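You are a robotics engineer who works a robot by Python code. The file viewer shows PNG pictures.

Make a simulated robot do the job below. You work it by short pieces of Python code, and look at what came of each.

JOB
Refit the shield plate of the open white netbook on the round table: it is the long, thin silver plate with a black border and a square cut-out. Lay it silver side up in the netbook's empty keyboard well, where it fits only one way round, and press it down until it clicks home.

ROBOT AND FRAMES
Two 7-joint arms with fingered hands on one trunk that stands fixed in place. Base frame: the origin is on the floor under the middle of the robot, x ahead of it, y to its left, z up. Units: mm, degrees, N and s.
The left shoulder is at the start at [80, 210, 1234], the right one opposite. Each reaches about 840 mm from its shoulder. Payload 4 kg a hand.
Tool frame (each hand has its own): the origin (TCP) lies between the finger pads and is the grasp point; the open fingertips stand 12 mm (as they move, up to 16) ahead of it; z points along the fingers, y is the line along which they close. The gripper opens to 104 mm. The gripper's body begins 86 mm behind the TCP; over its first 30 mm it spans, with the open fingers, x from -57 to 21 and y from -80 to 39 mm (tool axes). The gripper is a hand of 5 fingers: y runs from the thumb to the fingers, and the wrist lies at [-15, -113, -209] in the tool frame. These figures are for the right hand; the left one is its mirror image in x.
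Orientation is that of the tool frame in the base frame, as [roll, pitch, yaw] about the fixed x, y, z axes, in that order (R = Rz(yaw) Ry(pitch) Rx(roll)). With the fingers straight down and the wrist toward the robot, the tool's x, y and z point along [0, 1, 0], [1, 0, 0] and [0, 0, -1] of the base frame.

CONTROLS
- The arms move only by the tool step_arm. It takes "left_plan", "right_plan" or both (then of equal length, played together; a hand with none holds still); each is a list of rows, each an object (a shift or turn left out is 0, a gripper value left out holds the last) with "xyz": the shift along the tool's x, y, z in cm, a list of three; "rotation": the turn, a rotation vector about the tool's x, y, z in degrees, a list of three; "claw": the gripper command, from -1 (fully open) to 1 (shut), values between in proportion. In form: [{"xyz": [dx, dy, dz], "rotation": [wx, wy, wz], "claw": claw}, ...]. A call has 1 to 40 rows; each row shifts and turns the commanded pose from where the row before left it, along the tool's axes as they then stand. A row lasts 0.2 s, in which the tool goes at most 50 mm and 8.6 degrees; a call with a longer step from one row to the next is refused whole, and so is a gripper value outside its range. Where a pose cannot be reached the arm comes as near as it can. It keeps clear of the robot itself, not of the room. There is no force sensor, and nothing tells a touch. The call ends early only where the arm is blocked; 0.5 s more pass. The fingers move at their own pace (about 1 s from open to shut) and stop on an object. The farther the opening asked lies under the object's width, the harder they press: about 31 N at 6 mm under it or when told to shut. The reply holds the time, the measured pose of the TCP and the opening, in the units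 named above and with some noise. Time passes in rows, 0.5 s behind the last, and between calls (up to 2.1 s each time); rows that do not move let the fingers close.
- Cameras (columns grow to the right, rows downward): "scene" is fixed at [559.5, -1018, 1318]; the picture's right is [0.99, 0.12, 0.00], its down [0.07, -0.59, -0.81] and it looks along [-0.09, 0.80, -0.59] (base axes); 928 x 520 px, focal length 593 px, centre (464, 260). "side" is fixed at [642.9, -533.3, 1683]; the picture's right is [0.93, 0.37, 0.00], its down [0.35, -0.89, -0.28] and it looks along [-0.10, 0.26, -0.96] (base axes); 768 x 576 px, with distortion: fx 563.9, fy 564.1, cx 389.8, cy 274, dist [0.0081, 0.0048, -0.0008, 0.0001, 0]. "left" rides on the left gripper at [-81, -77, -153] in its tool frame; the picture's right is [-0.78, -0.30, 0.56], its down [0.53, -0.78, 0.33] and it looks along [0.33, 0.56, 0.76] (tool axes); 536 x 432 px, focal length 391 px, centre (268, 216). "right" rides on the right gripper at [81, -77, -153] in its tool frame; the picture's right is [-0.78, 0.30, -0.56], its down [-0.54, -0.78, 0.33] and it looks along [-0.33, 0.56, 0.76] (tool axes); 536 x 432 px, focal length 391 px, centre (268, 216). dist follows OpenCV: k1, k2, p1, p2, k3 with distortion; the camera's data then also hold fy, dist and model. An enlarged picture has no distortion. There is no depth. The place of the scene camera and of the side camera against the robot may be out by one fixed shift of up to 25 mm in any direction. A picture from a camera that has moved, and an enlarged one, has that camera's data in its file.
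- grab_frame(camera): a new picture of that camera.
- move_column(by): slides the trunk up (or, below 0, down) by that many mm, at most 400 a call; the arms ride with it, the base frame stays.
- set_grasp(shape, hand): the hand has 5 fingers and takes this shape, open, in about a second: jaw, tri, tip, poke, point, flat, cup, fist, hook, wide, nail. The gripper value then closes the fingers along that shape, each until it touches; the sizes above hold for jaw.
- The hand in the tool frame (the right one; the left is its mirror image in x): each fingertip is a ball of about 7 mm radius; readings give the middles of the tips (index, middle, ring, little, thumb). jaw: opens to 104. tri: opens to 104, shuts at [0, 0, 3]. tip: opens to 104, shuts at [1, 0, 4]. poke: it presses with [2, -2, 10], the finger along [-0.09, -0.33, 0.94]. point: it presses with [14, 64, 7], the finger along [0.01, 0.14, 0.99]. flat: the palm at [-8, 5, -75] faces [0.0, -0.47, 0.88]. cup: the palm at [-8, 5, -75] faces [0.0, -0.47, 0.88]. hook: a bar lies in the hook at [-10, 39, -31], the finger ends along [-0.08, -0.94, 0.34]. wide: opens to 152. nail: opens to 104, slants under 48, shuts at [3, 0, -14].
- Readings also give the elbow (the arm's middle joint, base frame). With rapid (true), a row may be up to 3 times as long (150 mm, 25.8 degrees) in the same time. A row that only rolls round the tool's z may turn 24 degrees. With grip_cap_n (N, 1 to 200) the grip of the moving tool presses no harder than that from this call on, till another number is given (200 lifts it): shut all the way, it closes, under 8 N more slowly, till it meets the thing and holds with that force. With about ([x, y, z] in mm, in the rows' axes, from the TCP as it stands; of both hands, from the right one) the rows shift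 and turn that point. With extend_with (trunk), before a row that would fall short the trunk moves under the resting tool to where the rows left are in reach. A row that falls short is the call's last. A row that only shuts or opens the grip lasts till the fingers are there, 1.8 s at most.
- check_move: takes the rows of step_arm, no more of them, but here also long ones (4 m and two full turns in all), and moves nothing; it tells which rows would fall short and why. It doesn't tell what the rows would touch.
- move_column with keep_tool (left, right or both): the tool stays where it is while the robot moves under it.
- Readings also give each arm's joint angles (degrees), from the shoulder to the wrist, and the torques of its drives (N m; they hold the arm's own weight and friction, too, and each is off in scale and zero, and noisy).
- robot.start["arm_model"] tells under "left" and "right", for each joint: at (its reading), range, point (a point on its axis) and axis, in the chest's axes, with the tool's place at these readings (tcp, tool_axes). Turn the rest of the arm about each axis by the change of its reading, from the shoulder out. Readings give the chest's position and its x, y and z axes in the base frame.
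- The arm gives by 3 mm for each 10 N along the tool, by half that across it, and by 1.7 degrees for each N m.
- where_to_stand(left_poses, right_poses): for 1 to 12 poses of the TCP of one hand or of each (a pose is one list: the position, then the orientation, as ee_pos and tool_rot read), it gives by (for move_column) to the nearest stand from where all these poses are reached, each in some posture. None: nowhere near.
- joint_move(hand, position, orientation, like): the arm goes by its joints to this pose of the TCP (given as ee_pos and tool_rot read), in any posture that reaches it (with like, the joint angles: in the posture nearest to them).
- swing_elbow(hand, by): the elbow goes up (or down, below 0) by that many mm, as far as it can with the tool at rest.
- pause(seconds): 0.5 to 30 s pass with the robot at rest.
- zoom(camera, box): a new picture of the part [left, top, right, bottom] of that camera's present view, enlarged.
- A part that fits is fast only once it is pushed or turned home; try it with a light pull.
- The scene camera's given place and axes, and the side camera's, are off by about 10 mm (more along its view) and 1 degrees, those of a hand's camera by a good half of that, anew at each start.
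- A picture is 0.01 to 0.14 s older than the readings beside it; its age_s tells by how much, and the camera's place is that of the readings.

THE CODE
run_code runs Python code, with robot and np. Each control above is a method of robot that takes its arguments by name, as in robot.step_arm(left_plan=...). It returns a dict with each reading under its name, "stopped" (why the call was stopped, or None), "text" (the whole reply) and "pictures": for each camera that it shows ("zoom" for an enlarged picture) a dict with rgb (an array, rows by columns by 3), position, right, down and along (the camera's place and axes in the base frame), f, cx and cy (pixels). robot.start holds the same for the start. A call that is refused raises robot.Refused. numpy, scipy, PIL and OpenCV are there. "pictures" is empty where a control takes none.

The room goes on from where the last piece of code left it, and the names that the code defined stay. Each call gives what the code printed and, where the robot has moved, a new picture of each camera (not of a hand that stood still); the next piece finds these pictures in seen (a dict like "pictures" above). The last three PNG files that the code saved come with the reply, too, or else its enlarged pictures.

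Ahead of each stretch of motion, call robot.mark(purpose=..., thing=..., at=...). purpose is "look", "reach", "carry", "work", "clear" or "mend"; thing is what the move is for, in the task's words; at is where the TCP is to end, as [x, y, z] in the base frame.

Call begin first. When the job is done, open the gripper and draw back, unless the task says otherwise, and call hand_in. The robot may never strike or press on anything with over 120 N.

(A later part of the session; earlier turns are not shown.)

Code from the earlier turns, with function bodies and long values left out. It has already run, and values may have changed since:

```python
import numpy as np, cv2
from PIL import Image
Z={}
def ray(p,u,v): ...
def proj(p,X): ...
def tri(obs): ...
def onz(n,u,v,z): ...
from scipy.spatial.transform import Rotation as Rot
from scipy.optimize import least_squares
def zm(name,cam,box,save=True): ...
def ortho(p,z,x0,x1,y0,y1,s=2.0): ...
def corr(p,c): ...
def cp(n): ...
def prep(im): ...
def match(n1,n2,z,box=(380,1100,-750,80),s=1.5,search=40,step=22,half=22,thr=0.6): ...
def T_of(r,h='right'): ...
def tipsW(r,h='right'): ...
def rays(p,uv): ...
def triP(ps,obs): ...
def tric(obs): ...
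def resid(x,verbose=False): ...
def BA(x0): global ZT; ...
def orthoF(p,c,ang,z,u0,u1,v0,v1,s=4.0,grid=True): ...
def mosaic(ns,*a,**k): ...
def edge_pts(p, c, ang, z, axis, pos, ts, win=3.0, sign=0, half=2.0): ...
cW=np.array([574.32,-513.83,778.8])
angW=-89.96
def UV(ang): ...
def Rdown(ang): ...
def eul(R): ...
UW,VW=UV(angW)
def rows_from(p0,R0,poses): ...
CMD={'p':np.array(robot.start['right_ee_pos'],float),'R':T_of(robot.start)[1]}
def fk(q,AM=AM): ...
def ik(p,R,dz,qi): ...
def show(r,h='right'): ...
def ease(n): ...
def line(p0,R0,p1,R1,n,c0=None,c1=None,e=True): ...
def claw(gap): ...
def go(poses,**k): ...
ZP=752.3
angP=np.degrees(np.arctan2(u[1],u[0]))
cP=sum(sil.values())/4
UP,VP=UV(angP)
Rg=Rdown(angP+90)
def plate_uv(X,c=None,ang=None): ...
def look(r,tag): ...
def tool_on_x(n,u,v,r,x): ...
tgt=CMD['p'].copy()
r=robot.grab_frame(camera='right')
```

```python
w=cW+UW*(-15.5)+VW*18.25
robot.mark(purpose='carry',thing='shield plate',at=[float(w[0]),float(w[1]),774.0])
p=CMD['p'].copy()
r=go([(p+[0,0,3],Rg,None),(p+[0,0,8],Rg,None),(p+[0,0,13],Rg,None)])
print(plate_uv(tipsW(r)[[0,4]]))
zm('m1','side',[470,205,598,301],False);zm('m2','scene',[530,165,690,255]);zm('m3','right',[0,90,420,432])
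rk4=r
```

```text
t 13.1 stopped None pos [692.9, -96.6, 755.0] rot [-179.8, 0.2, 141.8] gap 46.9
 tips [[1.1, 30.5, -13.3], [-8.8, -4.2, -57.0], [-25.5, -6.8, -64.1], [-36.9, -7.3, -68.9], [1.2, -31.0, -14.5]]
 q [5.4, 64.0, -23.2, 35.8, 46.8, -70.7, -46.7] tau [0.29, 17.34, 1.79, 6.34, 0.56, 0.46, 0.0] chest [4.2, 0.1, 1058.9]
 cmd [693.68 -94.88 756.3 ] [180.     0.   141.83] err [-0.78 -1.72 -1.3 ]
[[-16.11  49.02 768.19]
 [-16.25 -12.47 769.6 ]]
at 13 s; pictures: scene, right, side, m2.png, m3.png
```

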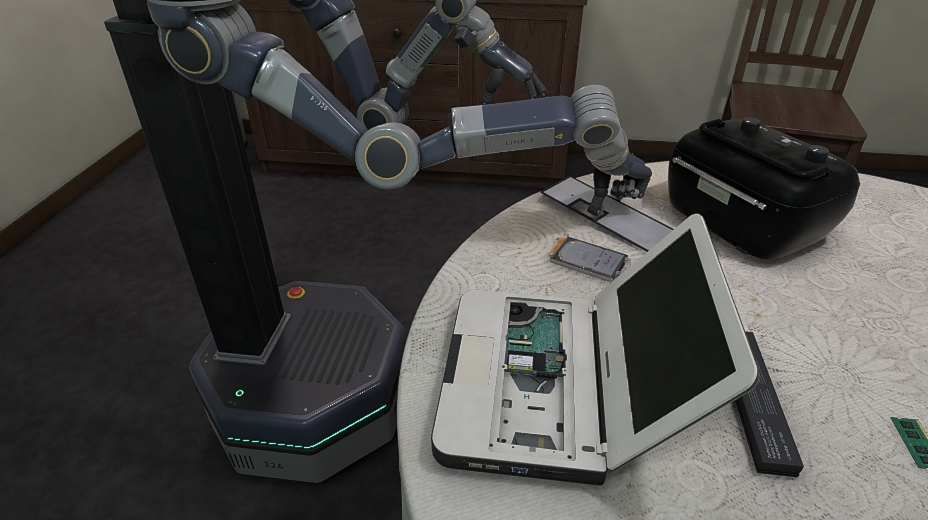

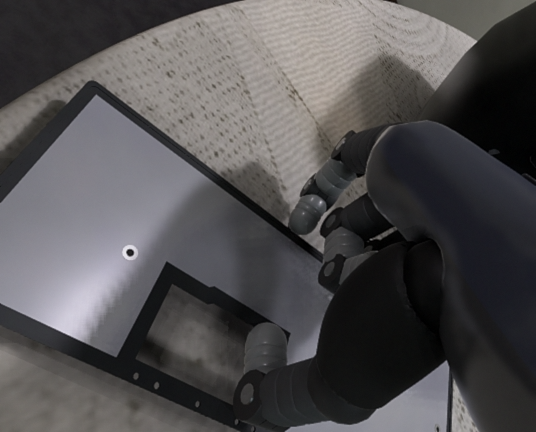

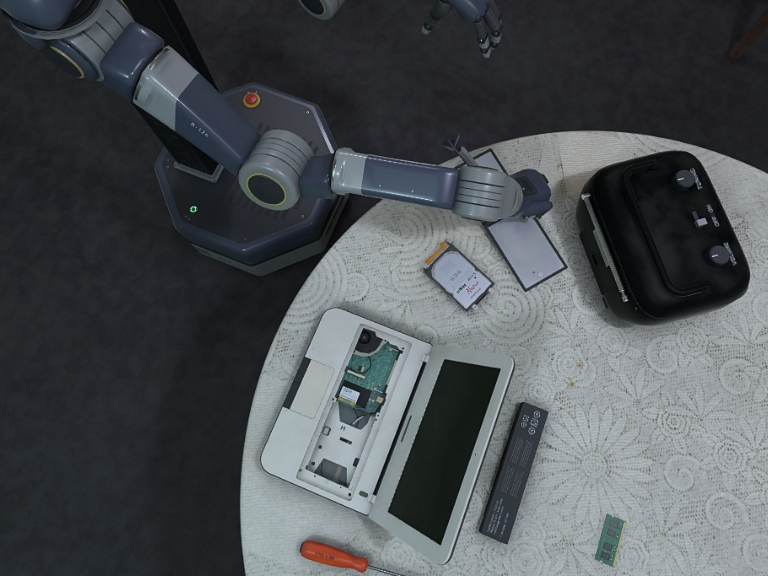

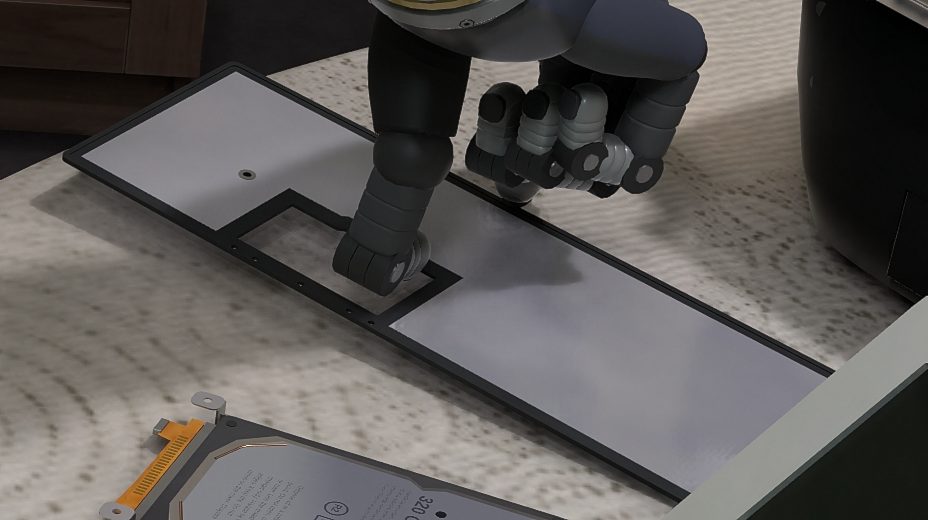

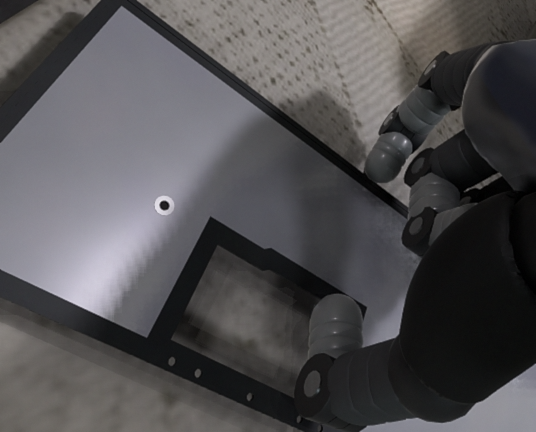

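```python
# silver polygon edges in the plate frame (a,b,inward normal)
SE=[((-120.5,-38.85),(-120.5,38.85),(1,0)),((-120.5,38.85),(120.5,38.85),(0,-1)),((120.5,38.85),(120.5,-38.85),(-1,0)),((120.5,-38.85),(-2.5,-38.85),(0,1)),
((-2.5,-38.85),(-2.5,-1.3),(1,0)),((-2.5,-1.3),(-44,-1.3),(0,1)),((-47,-2.7),(-66.7,-2.7),(0,1)),((-66.7,-2.7),(-66.7,-38.85),(-1,0)),((-66.7,-38.85),(-120.5,-38.85),(0,1))]
EP=[];EN=[];EI=[]
for i,(a,b,nn) in enumerate(SE):
    a,b=np.array(a),np.array(b);L=np.linalg.norm(b-a)
    for t in np.arange(3,L-2.5,3.0): EP.append([*(a+(b-a)*t/L),0]);EN.append([*nn,0]);EI.append(i)
EP,EN,EI=np.array(EP),np.array(EN,float),np.array(EI)
def Pm(x): return x[:3],Rot.from_euler('xyz',x[3:],degrees=True).as_matrix()
def fitplate(x0,names,wins=(2.5,1.5,0.8),draw=None,camover={},quiet=False):
    x=np.array(x0,float)
    ps={n:camover.get(n) or cp(n) for n in names};gs={n:np.log(cv2.GaussianBlur(cv2.cvtColor(Z[n]['rgb'],cv2.COLOR_RGB2GRAY).astype('f4'),(0,0),0.7)+8) for n in names}
    for win in wins:
        t,R=Pm(x);obs=[]
        for n in names:
            p=ps[n];gimg=gs[n];ss=np.arange(-win-0.6,win+0.61,0.05)
            W=(EP[:,None]+EN[:,None]*ss[None,:,None])@R.T+t
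            uv=proj(p,W)-0.5
            ok=(uv[...,0].min(1)>2)&(uv[...,1].min(1)>2)&(uv[...,0].max(1)<gimg.shape[1]-3)&(uv[...,1].max(1)<gimg.shape[0]-3)
            pr=np.exp(cv2.remap(gimg,uv[...,0].astype('f4'),uv[...,1].astype('f4'),cv2.INTER_LINEAR))
            d=np.gradient(cv2.GaussianBlur(pr,(15,1),2.5),axis=1);d[:,:12]=0;d[:,-12:]=0
            j=d.argmax(1);k=np.arange(len(j))
            ratio=pr[k,np.minimum(j+12,len(ss)-1)]/pr[k,np.maximum(j-12,0)]
            ok&=(ratio>1.45)&(j>12)&(j<len(ss)-13)
            if ok.sum(): obs.append((n,np.where(ok)[0],uv[k,j][ok]+0.5))
        def f(x,parts=False):
            t,R=Pm(x);rr=[]
            for n,idx,uv in obs:
                o,d=rays(ps[n],uv);P=EP[idx]@R.T+t;Tn=np.cross(EN[idx],[0,0,1])@R.T
                m=np.cross(d,Tn);m/=np.linalg.norm(m,axis=1,keepdims=True)
                rr.append(((P-o)*m).sum(1))
            return rr if parts else np.concatenate(rr)
        s=least_squares(f,x,loss='cauchy',f_scale=0.25);x=s.x
    if not quiet: print('plate',x.round(2),[(o[0],len(e),round(float(np.median(np.abs(e))),2)) for o,e in zip(obs,f(x,True))])
    if draw:
        ims=[]
        t,R=Pm(x)
        for n in names:
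            im=Z[n]['rgb'].copy()
            for q in proj(ps[n],EP@R.T+t): cv2.circle(im,(int(q[0]),int(q[1])),1,(255,0,0),-1)
            ims.append(cv2.resize(im,(int(im.shape[1]*432/im.shape[0]),432)))
        Image.fromarray(np.hstack(ims)).save(draw)
    return x
def pnp(x0,obs):
    def f(x):
        t,R=Pm(x);rr=[]
        for n,u,v,P in obs:
            o,d=ray(cp(n),u,v);rr.append(np.cross(R@np.array([*P,0])+t-o,d))
        return np.concatenate(rr)
    s=least_squares(f,x0);print('pnp',s.x.round(2),np.abs(s.fun).max().round(2));return s.x
xP0=fitplate([*cP,0,0,angP],['p1','p2','a3','Rhi1','Rpre'])
x=pnp(xP0,[('m2',81,156,(-120.5,-38.85)),('m2',236,71,(-120.5,38.85)),('m2',247,174,(-80,-7)),('m2',462,278,(-2.5,-1.3)),('m2',388,325,(-2.5,-38.85)),('m3',164,205,(-80,-7)),('m3',122,7,(-120.5,38.85)),('m3',148,336,(-66.7,-38.85))])
x=fitplate(x,['m1','m2','m3'],draw='o.png')
def corners(x):
    t,R=Pm(x);return np.array([[-125.5,-44,-1.6],[-125.5,44,-1.6],[125.5,44,-1.6],[125.5,-44,-1.6]])@R.T+t
print(corners(x).round(1));xP1=x
```

```text
plate [ 6.9321e+02 -1.2019e+02  7.5204e+02  3.6000e-01 -0.0000e+00 -3.8180e+01] [('p1', 149, 0.09), ('p2', 129, 0.18), ('a3', 186, 0.07), ('Rhi1', 155, 0.14), ('Rpre', 133, 0.14)]
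pnp [ 6.9310e+02 -1.2023e+02  7.6207e+02  3.2000e-01  4.0200e+00 -3.8720e+01] 0.35
plate [ 6.9334e+02 -1.1970e+02  7.6162e+02  5.3000e-01  4.2100e+00 -3.8340e+01] [('m1', 107, 0.05), ('m2', 171, 0.04), ('m3', 96, 0.08)]
[[ 567.8  -76.5  768.8]
 [ 622.4   -7.5  769.6]
 [ 818.7 -162.8  751.2]
 [ 764.1 -231.8  750.4]]
at 13 s; pictures: o.png
```

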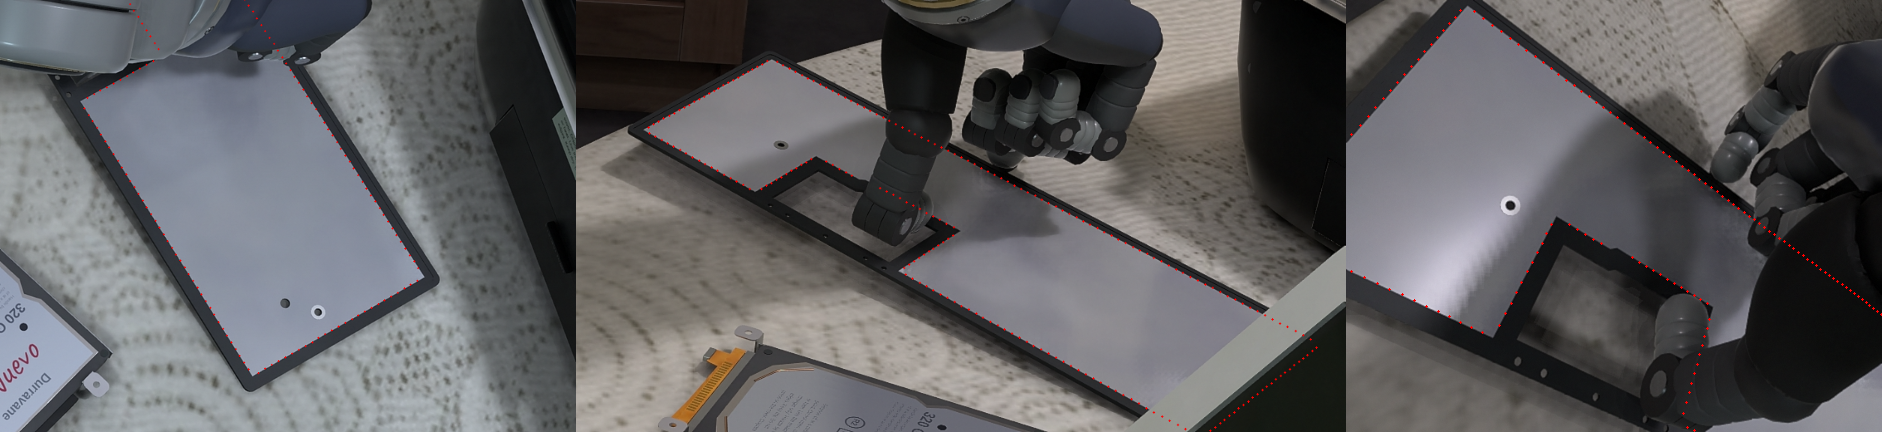

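```python
def inhand(x,r):
    t,R=Pm(x);p,Q=T_of(r);return Q.T@(t-p),Q.T@R
def predict(ih,r):
    p,Q=T_of(r);return np.r_[p+Q@ih[0],eul(Q@ih[1])]
np.set_printoptions(suppress=True,linewidth=160)
def snap(x0,tag,draw='o.png',wins=(4,2.5,1.5,0.8),hand=True):
    names=[]
    t,R=Pm(x0)
    for cam,base in [('side','side0'),('scene','scene0')]:
        for j,(u0,u1) in enumerate([(-135,0),(0,135)]):
            q=proj(cp(base),np.array([[u0,-55,0],[u0,55,0],[u1,55,0],[u1,-55,0]])@R.T+t)
            n=f'{tag}{cam}{j}';zm(n,cam,[float(v) for v in (*q.min(0)-3,*q.max(0)+3)],False);names.append(n)
    if hand: zm(tag+'h','right',[0,60,460,432],False);names.append(tag+'h')
    x=fitplate(x0,names,wins=wins)
    if draw:
        ims=[];t,R=Pm(x)
        for n in names:
            im=Z[n]['rgb'].copy()
            for q in proj(cp(n),EP@R.T+t): cv2.circle(im,(int(q[0]),int(q[1])),1,(255,0,0),-1)
            ims.append(cv2.resize(im,(int(im.shape[1]*400/im.shape[0]),400)))
        top=np.hstack(ims[:2]+ims[4:]);bot=np.hstack(ims[2:4]);Wd=max(top.shape[1],bot.shape[1])
        Image.fromarray(np.vstack([np.pad(i,((0,0),(0,Wd-i.shape[1]),(0,0))) for i in (top,bot)])).save(draw)
    print(corners(x).round(1))
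    return x
r=go([(CMD['p'],Rg,1.0)]*2,grip_cap_n=18)
x=snap(xP1,'n0',draw=None);ih=inhand(x,r);print('in hand',ih[0].round(2))
if corners(x)[0,2]>762:
    p=CMD['p'].copy()
    r=go([(p+[0,0,4],Rg,None),(p+[0,0,10],Rg,None)])
    x0=predict(ih,r);x0[4]+=2
    x=snap(x0,'n1',wins=(6,4,2.5,1.5,0.8));print('in hand',inhand(x,r)[0].round(2))
```

```text
t 13.8 stopped None pos [693.1, -96.5, 755.4] rot [-179.9, 0.2, 141.8] gap 46.7
 tips [[0.8, 29.2, -14.2], [-8.8, -3.3, -57.7], [-24.9, -3.0, -64.9], [-37.8, -6.1, -70.1], [0.9, -30.4, -13.5]]
 q [5.4, 64.0, -23.2, 35.8, 46.8, -70.7, -46.7] tau [0.03, 16.91, 1.69, 6.03, 0.52, 0.55, -0.04] chest [4.2, 0.1, 1059.0]
 cmd [693.68 -94.88 756.3 ] [180.     0.   141.83] err [-0.58 -1.62 -0.9 ]
plate [ 692.84 -120.25  761.68    1.78    3.85  -38.7 ] [('n0side0', 63, 0.19), ('n0side1', 109, 0.09), ('n0scene0', 118, 0.06), ('n0scene1', 93, 0.04), ('n0h', 98, 0.22)]
[[ 567.5  -76.1  767.1]
 [ 622.6   -7.6  769.9]
 [ 818.1 -164.2  753. ]
 [ 762.9 -232.7  750.3]]
in hand [-14.5  -18.84  -6.2 ]
t 14.6 stopped None pos [693.3, -95.4, 766.3] rot [-179.8, 0.1, 141.9] gap 46.7
 tips [[0.8, 29.2, -14.2], [-8.5, -3.0, -58.8], [-24.9, -3.0, -64.9], [-37.8, -6.1, -70.1], [0.9, -30.4, -13.5]]
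 q [5.3, 64.8, -23.2, 36.5, 46.6, -71.8, -45.8] tau [-0.42, 17.43, 1.75, 6.13, 0.5, 0.48, -0.01] chest [4.1, 0.2, 1059.0]
 cmd [693.68 -94.88 766.3 ] [180.     0.   141.83] err [-0.38 -0.52  0.  ]
plate [ 693.82 -118.69  771.24    1.96    5.83  -38.26] [('n1side0', 60, 0.05), ('n1side1', 110, 0.1), ('n1scene0', 120, 0.09), ('n1scene1', 123, 0.06), ('n1h', 94, 0.2)]
[[ 568.3  -75.7  780.9]
 [ 623.    -6.8  783.9]
 [ 819.1 -161.4  758.4]
 [ 764.4 -230.3  755.4]]
in hand [-14.78 -18.02  -4.85]
at 15 s; pictures: scene, right, side, o.png
```

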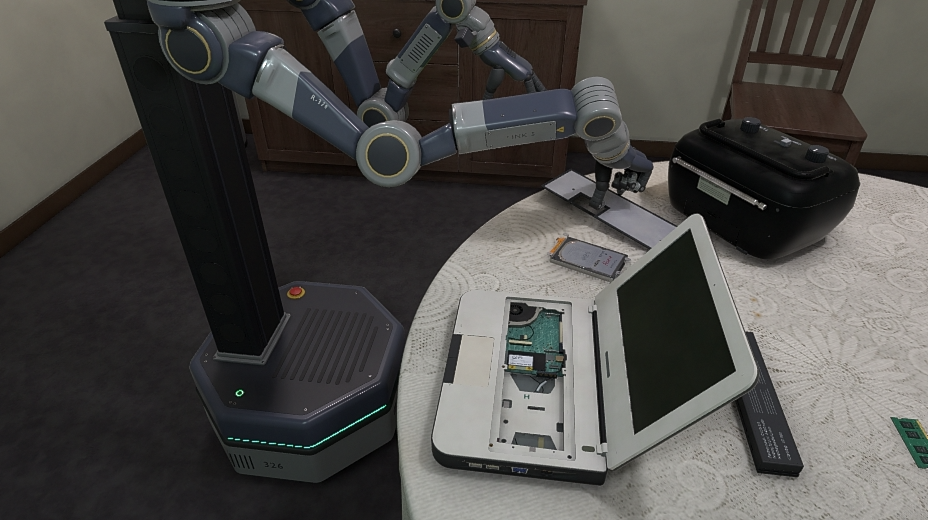

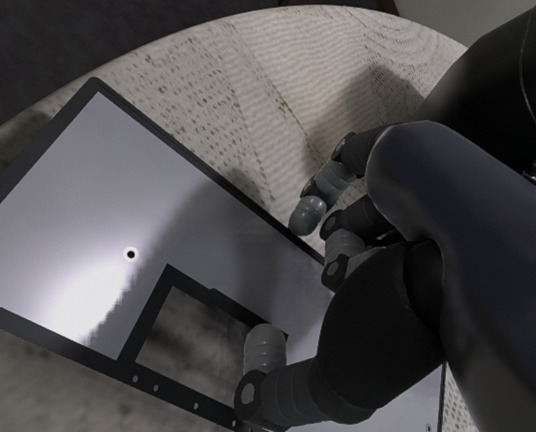

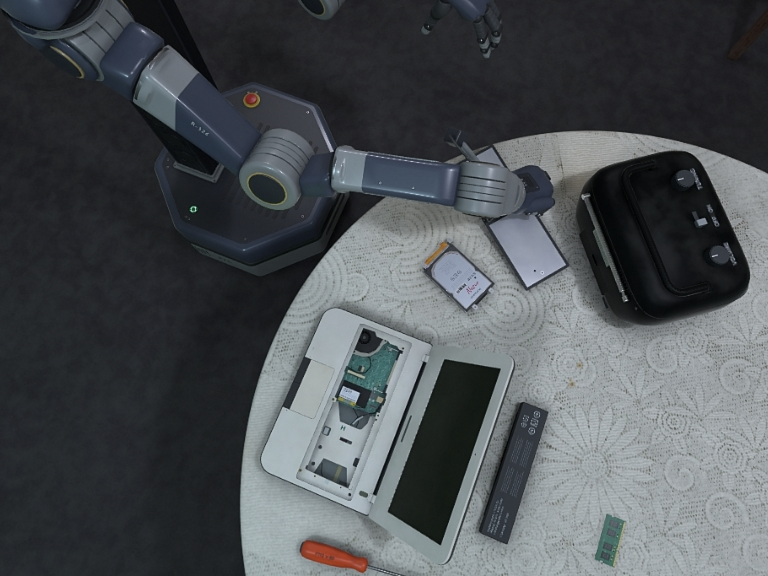

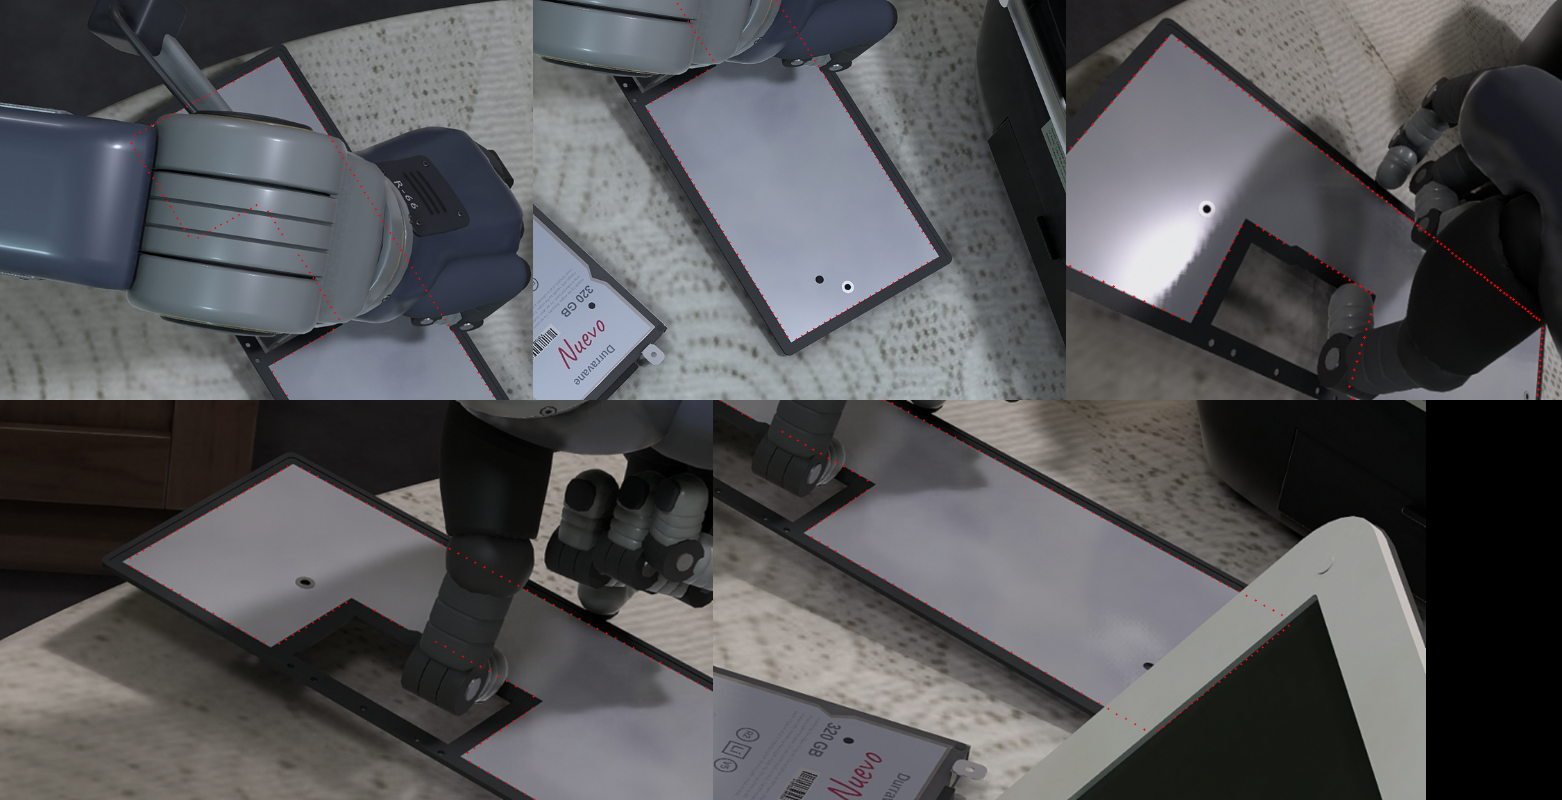

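```python
rk5=r;xP2=x
x=snap(xP2,'n2',draw=None)
zm('k2','right',[240,170,350,265]);zm('k4','scene',[575,180,635,214])
```

```text
plate [ 693.82 -118.66  771.18    1.98    5.82  -38.25] [('n2side0', 60, 0.05), ('n2side1', 110, 0.09), ('n2scene0', 121, 0.09), ('n2scene1', 121, 0.05), ('n2h', 94, 0.2)]
[[ 568.3  -75.7  780.8]
 [ 623.    -6.8  783.8]
 [ 819.1 -161.4  758.4]
 [ 764.4 -230.3  755.4]]
at 15 s; pictures: k2.png, k4.png
```

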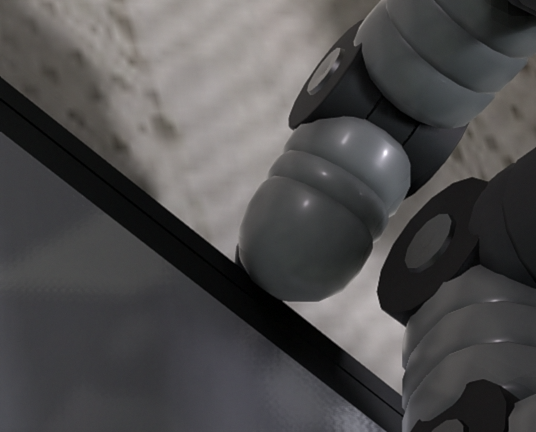

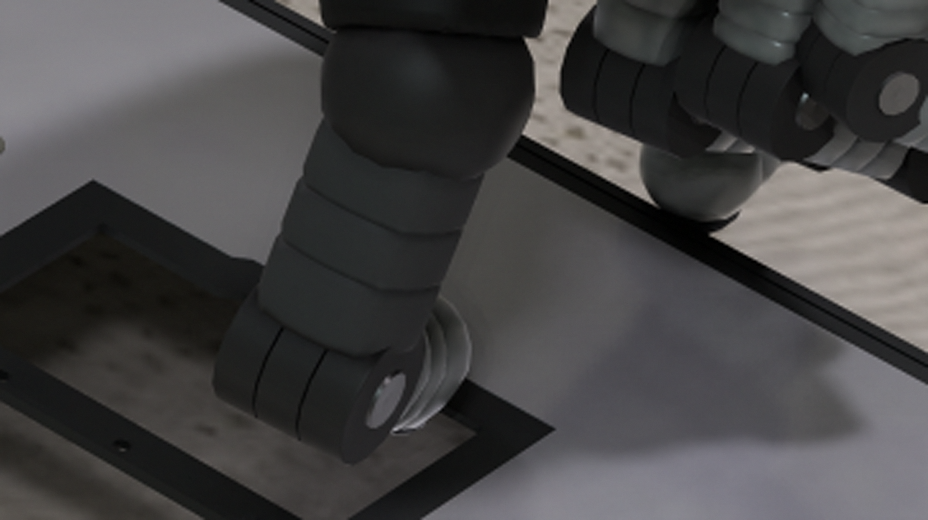

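```python
ZD=778.45
def fitwell(names,c,ang):
    E={'u-':[],'u+':[],'v-':[],'v+':[]}
    for n in names:
        E['u-']+=edge_pts(cp(n),c,ang,ZD,'u',-127,[-35,-15,15,35],2,-1)
        E['u+']+=edge_pts(cp(n),c,ang,ZD,'u',127,[-35,-15,15,35],2,1)
        E['v-']+=edge_pts(cp(n),c,ang,ZD,'v',-45.25,range(-110,120,20),2,-1)
        E['v+']+=edge_pts(cp(n),c,ang,ZD,'v',45.25,range(-110,120,20),2,1)
    o={}
    for k,v in E.items():
        v=np.array([e for e in v if e[2]>5]);o[k]=np.polyfit(v[:,0],v[:,1],1);print(k,len(v),o[k].round(4),(v[:,1]-np.polyval(o[k],v[:,0])).std().round(2))
    U,V=UV(ang)
    return c+U*(o['u-'][1]+o['u+'][1])/2+V*(o['v-'][1]+o['v+'][1])/2, ang+np.degrees((o['v-'][0]+o['v+'][0])/2)
cW,angW=fitwell(['a1','a2','a4'],cW,angW);cW[2]=ZD;print(cW,angW);UW,VW=UV(angW)
ih=inhand(xP2,rk5)
def tcp_for(xp,ih):
    t,R=Pm(xp);Q=R@ih[1].T;return t-Q@ih[0],Q
def bez(ctrl,t):
    c=np.array(ctrl,float)
    while len(c)>1: c=c[:-1]*(1-t)+c[1:]*t
    return c[0]
xH=np.array([cW[0],cW[1],805,3.0,0,angW])
ctrl=[xP2,xP2+[0,0,70,0,-9,0],[590,-150,850,2,-1,-80],[560,-330,835,3,0,-92],[*cW[:2],840,3,0,angW],xH]
ts=np.linspace(0,1,400);XS=np.array([bez(ctrl,t) for t in ts])
S=np.r_[0,np.cumsum(np.linalg.norm(np.c_[np.diff(XS[:,:3],axis=0),np.diff(XS[:,3:],axis=0)*2.5],axis=1))]
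n=26;path=[np.array([np.interp(e*S[-1],S,XS[:,k]) for k in range(6)]) for e in ease(n)]
PP=[(*tcp_for(x,ih),None) for x in path]
def lid_dist(P):
    a=np.array([645,779.]);b=np.array([758,930.]);q=P[:,[0,2]]-a;t=np.clip(q@(b-a)/((b-a)@(b-a)),0,1)
    d=np.linalg.norm(q-t[:,None]*(b-a),axis=1);dy=np.maximum(0,P[:,1]+372)
    return np.hypot(d,dy).min()
for x,(p,Q,_) in zip(path,PP):
    t,R=Pm(x);G=np.array([[a,b,0] for a in np.linspace(-125,125,11) for b in (-44,44)])@R.T+t
    H=np.array([[a,b,c] for a in(-58,24) for b in (-60,60) for c in (-100,-20)])@Q.T+p
    print(x.round(0),'lid',lid_dist(G).round(0),lid_dist(H).round(0),'low',G[:,2].min().round(0))
print(robot.check_move(right_plan=rows_from(CMD['p'],CMD['R'],PP))['text'])
```

```text
u- 8 [  -0.0013 -127.0125] 0.09
u+ 4 [ -0.0009 127.125 ] 0.01
v- 19 [  0.0008 -44.9643] 0.02
v+ 19 [ 0.001 45.634] 0.03
[ 574.65490935 -513.8860162   778.45      ] -89.90883763196632
[ 694. -119.  773.    2.    6.  -38.] lid 178.0 194.0 low 760.0
[ 693. -119.  779.    2.    5.  -38.] lid 174.0 195.0 low 767.0
[ 691. -120.  788.    2.    4.  -39.] lid 167.0 195.0 low 779.0
[ 686. -122.  799.    2.    3.  -41.] lid 155.0 191.0 low 792.0
[ 678. -127.  809.    2.    1.  -45.] lid 138.0 185.0 low 804.0
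[ 668. -136.  818.    2.    1.  -49.] lid 119.0 178.0 low 815.0
[ 656. -148.  825.    2.   -0.  -53.] lid 99.0 170.0 low 823.0
[ 644. -163.  830.    2.   -0.  -58.] lid 80.0 161.0 low 827.0
[ 632. -181.  834.    2.   -1.  -63.] lid 66.0 152.0 low 831.0
[ 621. -202.  836.    2.   -1.  -68.] lid 60.0 143.0 low 833.0
[ 611. -226.  838.    2.   -1.  -72.] lid 41.0 132.0 low 834.0
[ 602. -251.  838.    2.   -1.  -76.] lid 17.0 102.0 low 835.0
[ 595. -277.  838.    3.   -1.  -79.] lid 24.0 73.0 low 835.0
[ 589. -304.  838.    3.   -1.  -82.] lid 33.0 47.0 low 835.0
[ 584. -332.  837.    3.   -0.  -84.] lid 40.0 32.0 low 834.0
[ 580. -358.  836.    3.   -0.  -86.] lid 46.0 34.0 low 833.0
[ 577. -385.  835.    3.   -0.  -87.] lid 49.0 36.0 low 832.0
[ 575. -410.  833.    3.   -0.  -88.] lid 52.0 35.0 low 830.0
[ 574. -433.  831.    3.   -0.  -89.] lid 52.0 33.0 low 828.0
[ 573. -454.  828.    3.   -0.  -89.] lid 52.0 32.0 low 826.0
[ 573. -473.  825.    3.   -0.  -90.] lid 51.0 30.0 low 823.0
[ 573. -489.  822.    3.   -0.  -90.] lid 49.0 28.0 low 819.0
[ 574. -502.  817.    3.   -0.  -90.] lid 46.0 25.0 low 815.0
[ 574. -510.  812.    3.   -0.  -90.] lid 43.0 22.0 low 810.0
[ 575. -514.  807.    3.   -0.  -90.] lid 39.0 18.0 low 805.0
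[ 575. -514.  805.    3.    0.  -90.] lid 38.0 17.0 low 803.0
every row is in reach
right fingertips at the last pose, as now bent (base frame): [[620.0, -498.0, 813.0], [587.0, -503.0, 859.0], [586.0, -518.0, 866.0], [584.0, -530.0, 872.0], [560.0, -498.0, 811.0]]
at 15 s; pictures: scene, side
```

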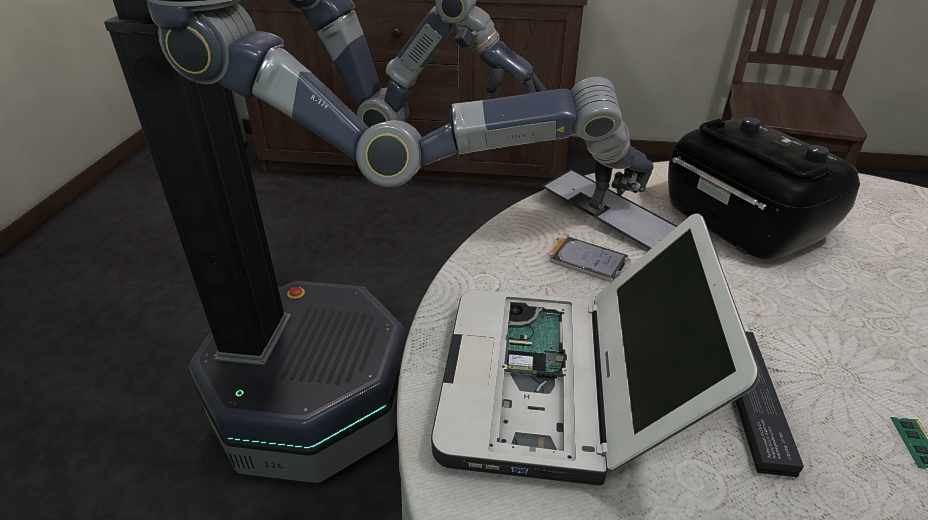

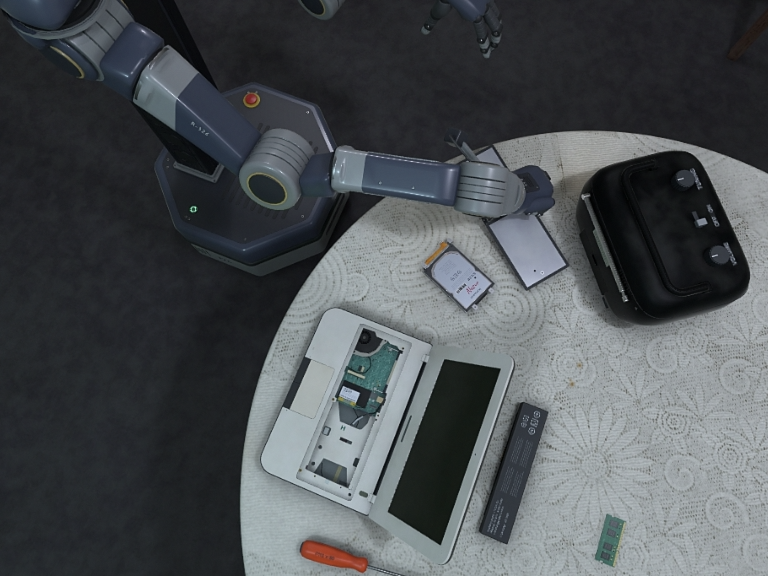

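```python
zm('hg1','side',[370,335,470,435]);zm('hg2','scene',[550,290,690,400])
```

```text
at 15 s; pictures: hg1.png, hg2.png
```

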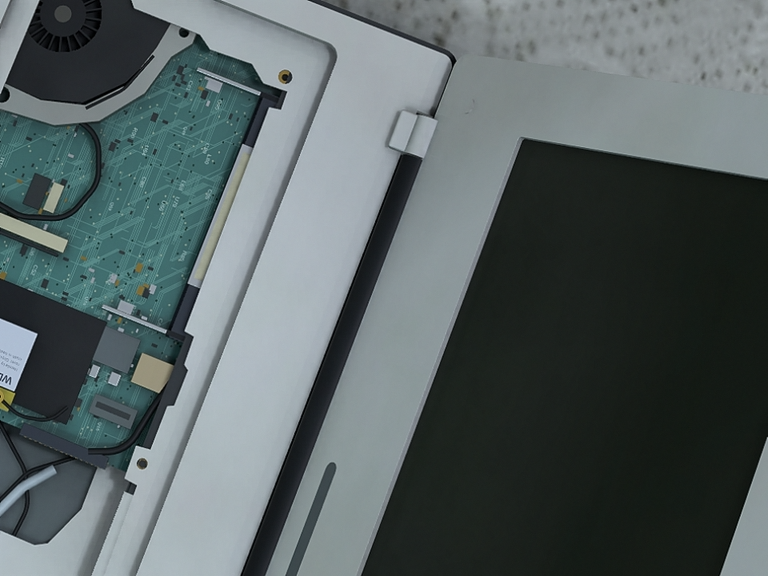

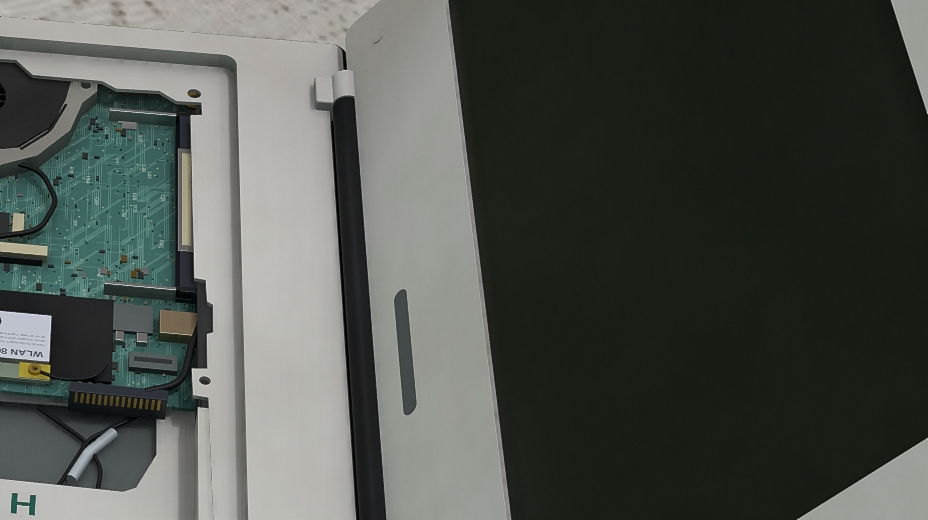

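```python
print('barrel top',tric([('hg1',414,155),('hg2',343,97)]),'slot',tric([('hg1',332,462),('hg2',401,289)]),'bump',tric([('hg1',470,107),('hg2',378,38)]))
ctrl=[xP2,xP2+[0,0,70,0,-9,0],[560,-130,850,2,-1,-88],[545,-320,835,3,0,-95],[cW[0]-5,cW[1],840,3,0,angW],xH]
XS=np.array([bez(ctrl,t) for t in ts])
S=np.r_[0,np.cumsum(np.linalg.norm(np.c_[np.diff(XS[:,:3],axis=0),np.diff(XS[:,3:],axis=0)*2.5],axis=1))]
n=26;path=[np.array([np.interp(e*S[-1],S,XS[:,k]) for k in range(6)]) for e in ease(n)]
PP=[(*tcp_for(x,ih),None) for x in path]
dm=[]
for x in path:
    t,R=Pm(x);G=np.array([[a,b,0] for a in np.linspace(-125,125,11) for b in (-44,44)])@R.T+t;dm.append(lid_dist(G))
print(np.round(dm))
pL,_=T_of(rk5,'left');print('cam-left hand',min(np.linalg.norm(p+Q@[81,-77,-153]-(pL+[-75,-80,153])) for p,Q,_ in PP))
chk=robot.check_move(right_plan=rows_from(CMD['p'],CMD['R'],PP))['text'];print(chk)
if min(dm)>30 and chk.startswith('every'):
    robot.mark(purpose='carry',thing='shield plate',at=[float(t) for t in PP[-1][0]-[0,0,27]])
    r=go(PP);rk6=r
    x=snap(predict(ih,r),'n3',wins=(8,5,2.5,1.5,0.8));print('in hand',inhand(x,r)[0].round(2))
```

```text
barrel top (array([ 648.63, -407.85,  784.35]), array([0.17, 0.17])) slot (array([ 657.62, -492.58,  794.44]), array([0.35, 0.35])) bump (array([ 658.01, -391.32,  793.24]), array([0.17, 0.17]))
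[178. 174. 166. 154. 139. 121. 104.  90.  81.  77.  50.  34.  41.  50.  56.  60.  62.  62.  60.  58.  55.  51.  48.  44.  40.  38.]
cam-left hand 179.02755188990457
every row is in reach
right fingertips at the last pose, as now bent (base frame): [[620.0, -498.0, 813.0], [587.0, -503.0, 859.0], [586.0, -518.0, 866.0], [584.0, -530.0, 872.0], [560.0, -498.0, 811.0]]
t 20.8 stopped None pos [591.3, -500.8, 799.3] rot [178.8, 5.9, 90.0] gap 46.5
 tips [[1.6, 29.7, -11.9], [-8.5, -3.0, -58.8], [-24.9, -3.0, -64.9], [-37.8, -6.1, -70.1], [1.0, -30.1, -13.9]]
 q [44.3, 52.6, -15.8, 64.9, 27.0, -79.3, -28.7] tau [-0.25, 14.57, 1.28, 5.97, 0.23, 0.73, -0.01] chest [2.9, -1.3, 1058.6]
 cmd [ 592.71 -499.61  798.91] [179.17   5.94  90.14] err [-1.41 -1.19  0.39]
plate [ 574.25 -515.28  804.2    -1.3     5.21  -89.76] [('n3side0', 86, 0.15), ('n3side1', 89, 0.14), ('n3scene0', 48, 0.21), ('n3scene1', 119, 0.21), ('n3h', 93, 0.14)]
[[ 529.7 -390.4  815. ]
 [ 617.7 -389.9  813. ]
 [ 618.7 -639.8  790.2]
 [ 530.8 -640.4  792.2]]
in hand [-14.9  -16.97  -3.74]
at 21 s; pictures: scene, right, side, o.png
```

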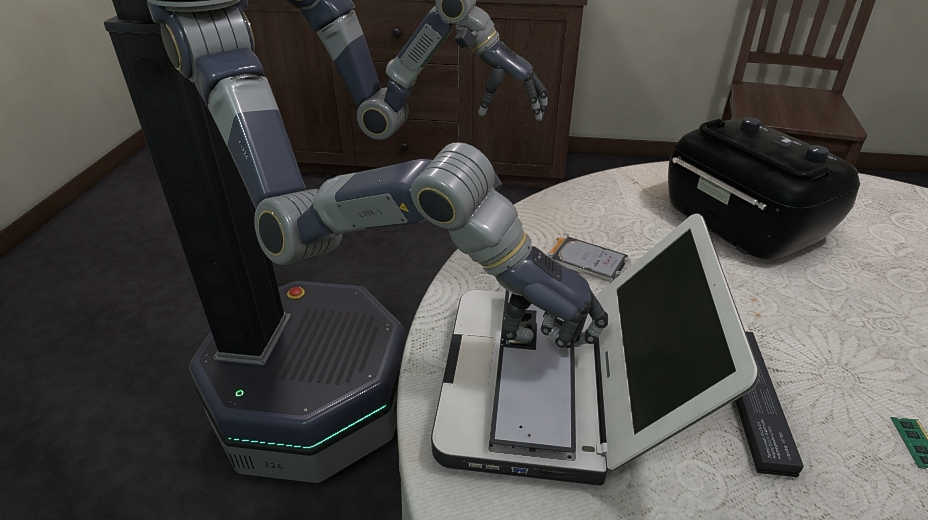

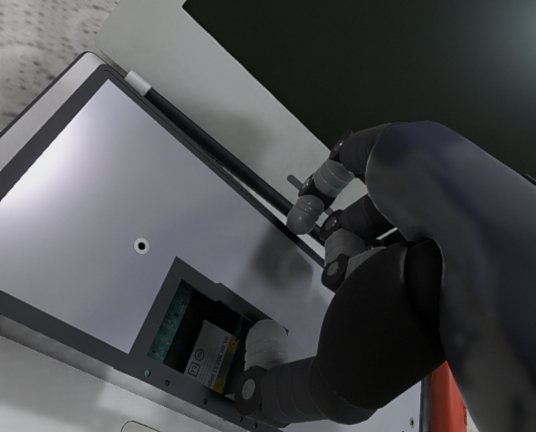

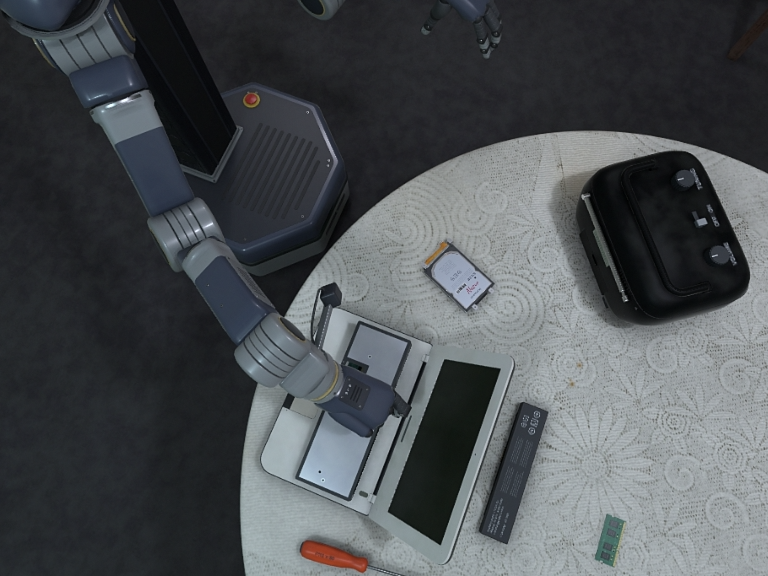

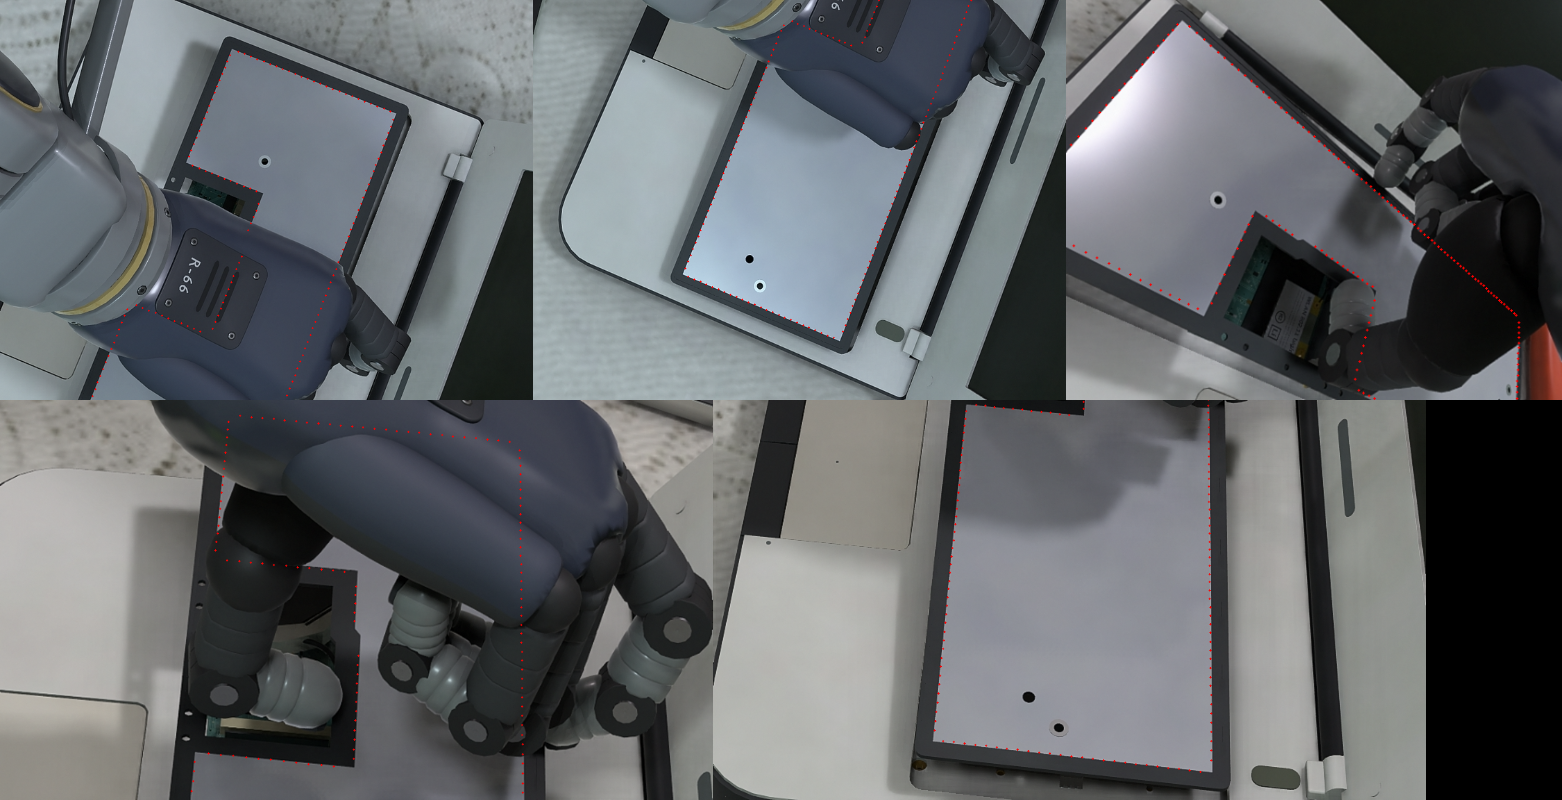

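```python
for roll in [0,2,4]:
    x0=x.copy();x0[3]=roll
    xa=fitplate(x0,['n3side0','n3side1','n3scene0','n3scene1'],wins=(2.5,2.5,1.5,1.0,0.8))
xa=fitplate(xa,['n3side0','n3side1','n3scene0','n3scene1'],wins=(1.5,0.8),draw='o.png')
xh=fitplate(xa,['n3h'],wins=(3,2,1.5,0.8))
xb=snap(xa,'n4',draw=None,hand=False,wins=(2,1.5,0.8))
zm('k4','scene',[490,305,620,360])
```

```text
plate [ 574.29 -515.42  804.87   -0.41    5.56  -89.79] [('n3side0', 86, 0.1), ('n3side1', 88, 0.15), ('n3scene0', 49, 0.11), ('n3scene1', 119, 0.15)]
plate [ 574.29 -515.42  804.86   -0.41    5.56  -89.79] [('n3side0', 86, 0.1), ('n3side1', 88, 0.15), ('n3scene0', 49, 0.12), ('n3scene1', 119, 0.15)]
plate [ 574.29 -515.42  804.87   -0.4     5.56  -89.79] [('n3side0', 86, 0.1), ('n3side1', 88, 0.15), ('n3scene0', 49, 0.11), ('n3scene1', 119, 0.15)]
plate [ 574.29 -515.42  804.87   -0.39    5.55  -89.79] [('n3side0', 86, 0.1), ('n3side1', 88, 0.15), ('n3scene0', 49, 0.15), ('n3scene1', 119, 0.15)]
plate [ 573.85 -515.47  803.74    0.14    5.3   -89.62] [('n3h', 107, 0.05)]
plate [ 574.3  -515.41  804.84   -0.35    5.54  -89.79] [('n4side0', 86, 0.09), ('n4side1', 88, 0.15), ('n4scene0', 53, 0.15), ('n4scene1', 121, 0.15)]
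[[ 529.8 -390.5  815.6]
 [ 617.8 -390.2  815.1]
 [ 618.7 -640.   790.9]
 [ 530.7 -640.4  791.4]]
at 21 s; pictures: k4.png
```

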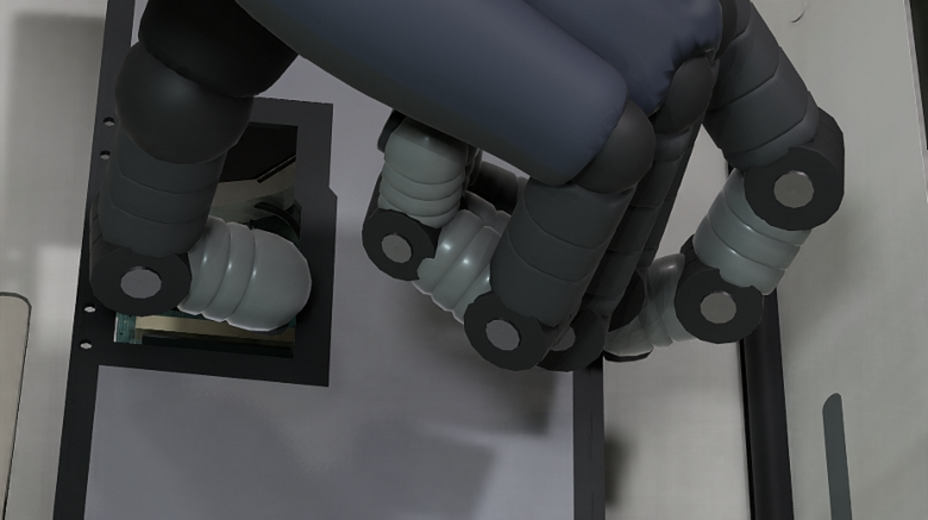

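```python
def move_plate(xnow,xdes,n,pivot=(-16,18,0),**k):
    t0,R0=Pm(xnow);t1,R1=Pm(xdes);D=R1@R0.T
    p1=t1+D@(CMD['p']-t0);Q1=D@CMD['R']
    return go(line(CMD['p'],CMD['R'],p1,Q1,n),**k)
def wellrel(x):
    c=corners(x);d=c-cW
    print('corners in well (u,v,z-deck):');print(np.c_[d@UW,d@VW,d[:,2]].round(2))
xdes=np.array([cW[0]-0.3,cW[1]+0.1,790.0,2.6,xb[4],angW])
r=move_plate(xb,xdes,4);rk7=r
x=snap(xdes,'n5',hand=False,wins=(4,2.5,1.5,1.0,0.8));wellrel(x)
```

```text
t 21.9 stopped None pos [591.1, -498.4, 784.6] rot [176.3, 5.7, 89.3] gap 46.4
 tips [[1.6, 29.7, -11.9], [-8.5, -3.0, -58.8], [-24.9, -3.0, -64.9], [-37.8, -6.1, -70.1], [1.0, -30.1, -13.9]]
 q [44.7, 49.2, -15.3, 66.6, 27.3, -75.7, -29.4] tau [-0.23, 14.29, 1.45, 6.18, 0.31, 0.8, -0.06] chest [3.0, -1.4, 1058.6]
 cmd [ 593.16 -498.12  785.03] [176.22   5.92  89.44] err [-2.06 -0.28 -0.43]
plate [ 574.73 -513.66  790.16    1.48    5.94  -90.01] [('n5side0', 86, 0.1), ('n5side1', 92, 0.05), ('n5scene0', 44, 0.05), ('n5scene1', 120, 0.05)]
[[ 530.8 -388.5  800.4]
 [ 618.8 -388.8  802.7]
 [ 618.7 -638.4  776.7]
 [ 530.8 -638.2  774.5]]
corners in well (u,v,z-deck):
[[-125.41  -43.66   21.97]
 [-125.02   44.31   24.22]
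 [ 124.63   43.89   -1.74]
 [ 124.25  -44.08   -3.99]]
at 22 s; pictures: scene, right, side, o.png
```

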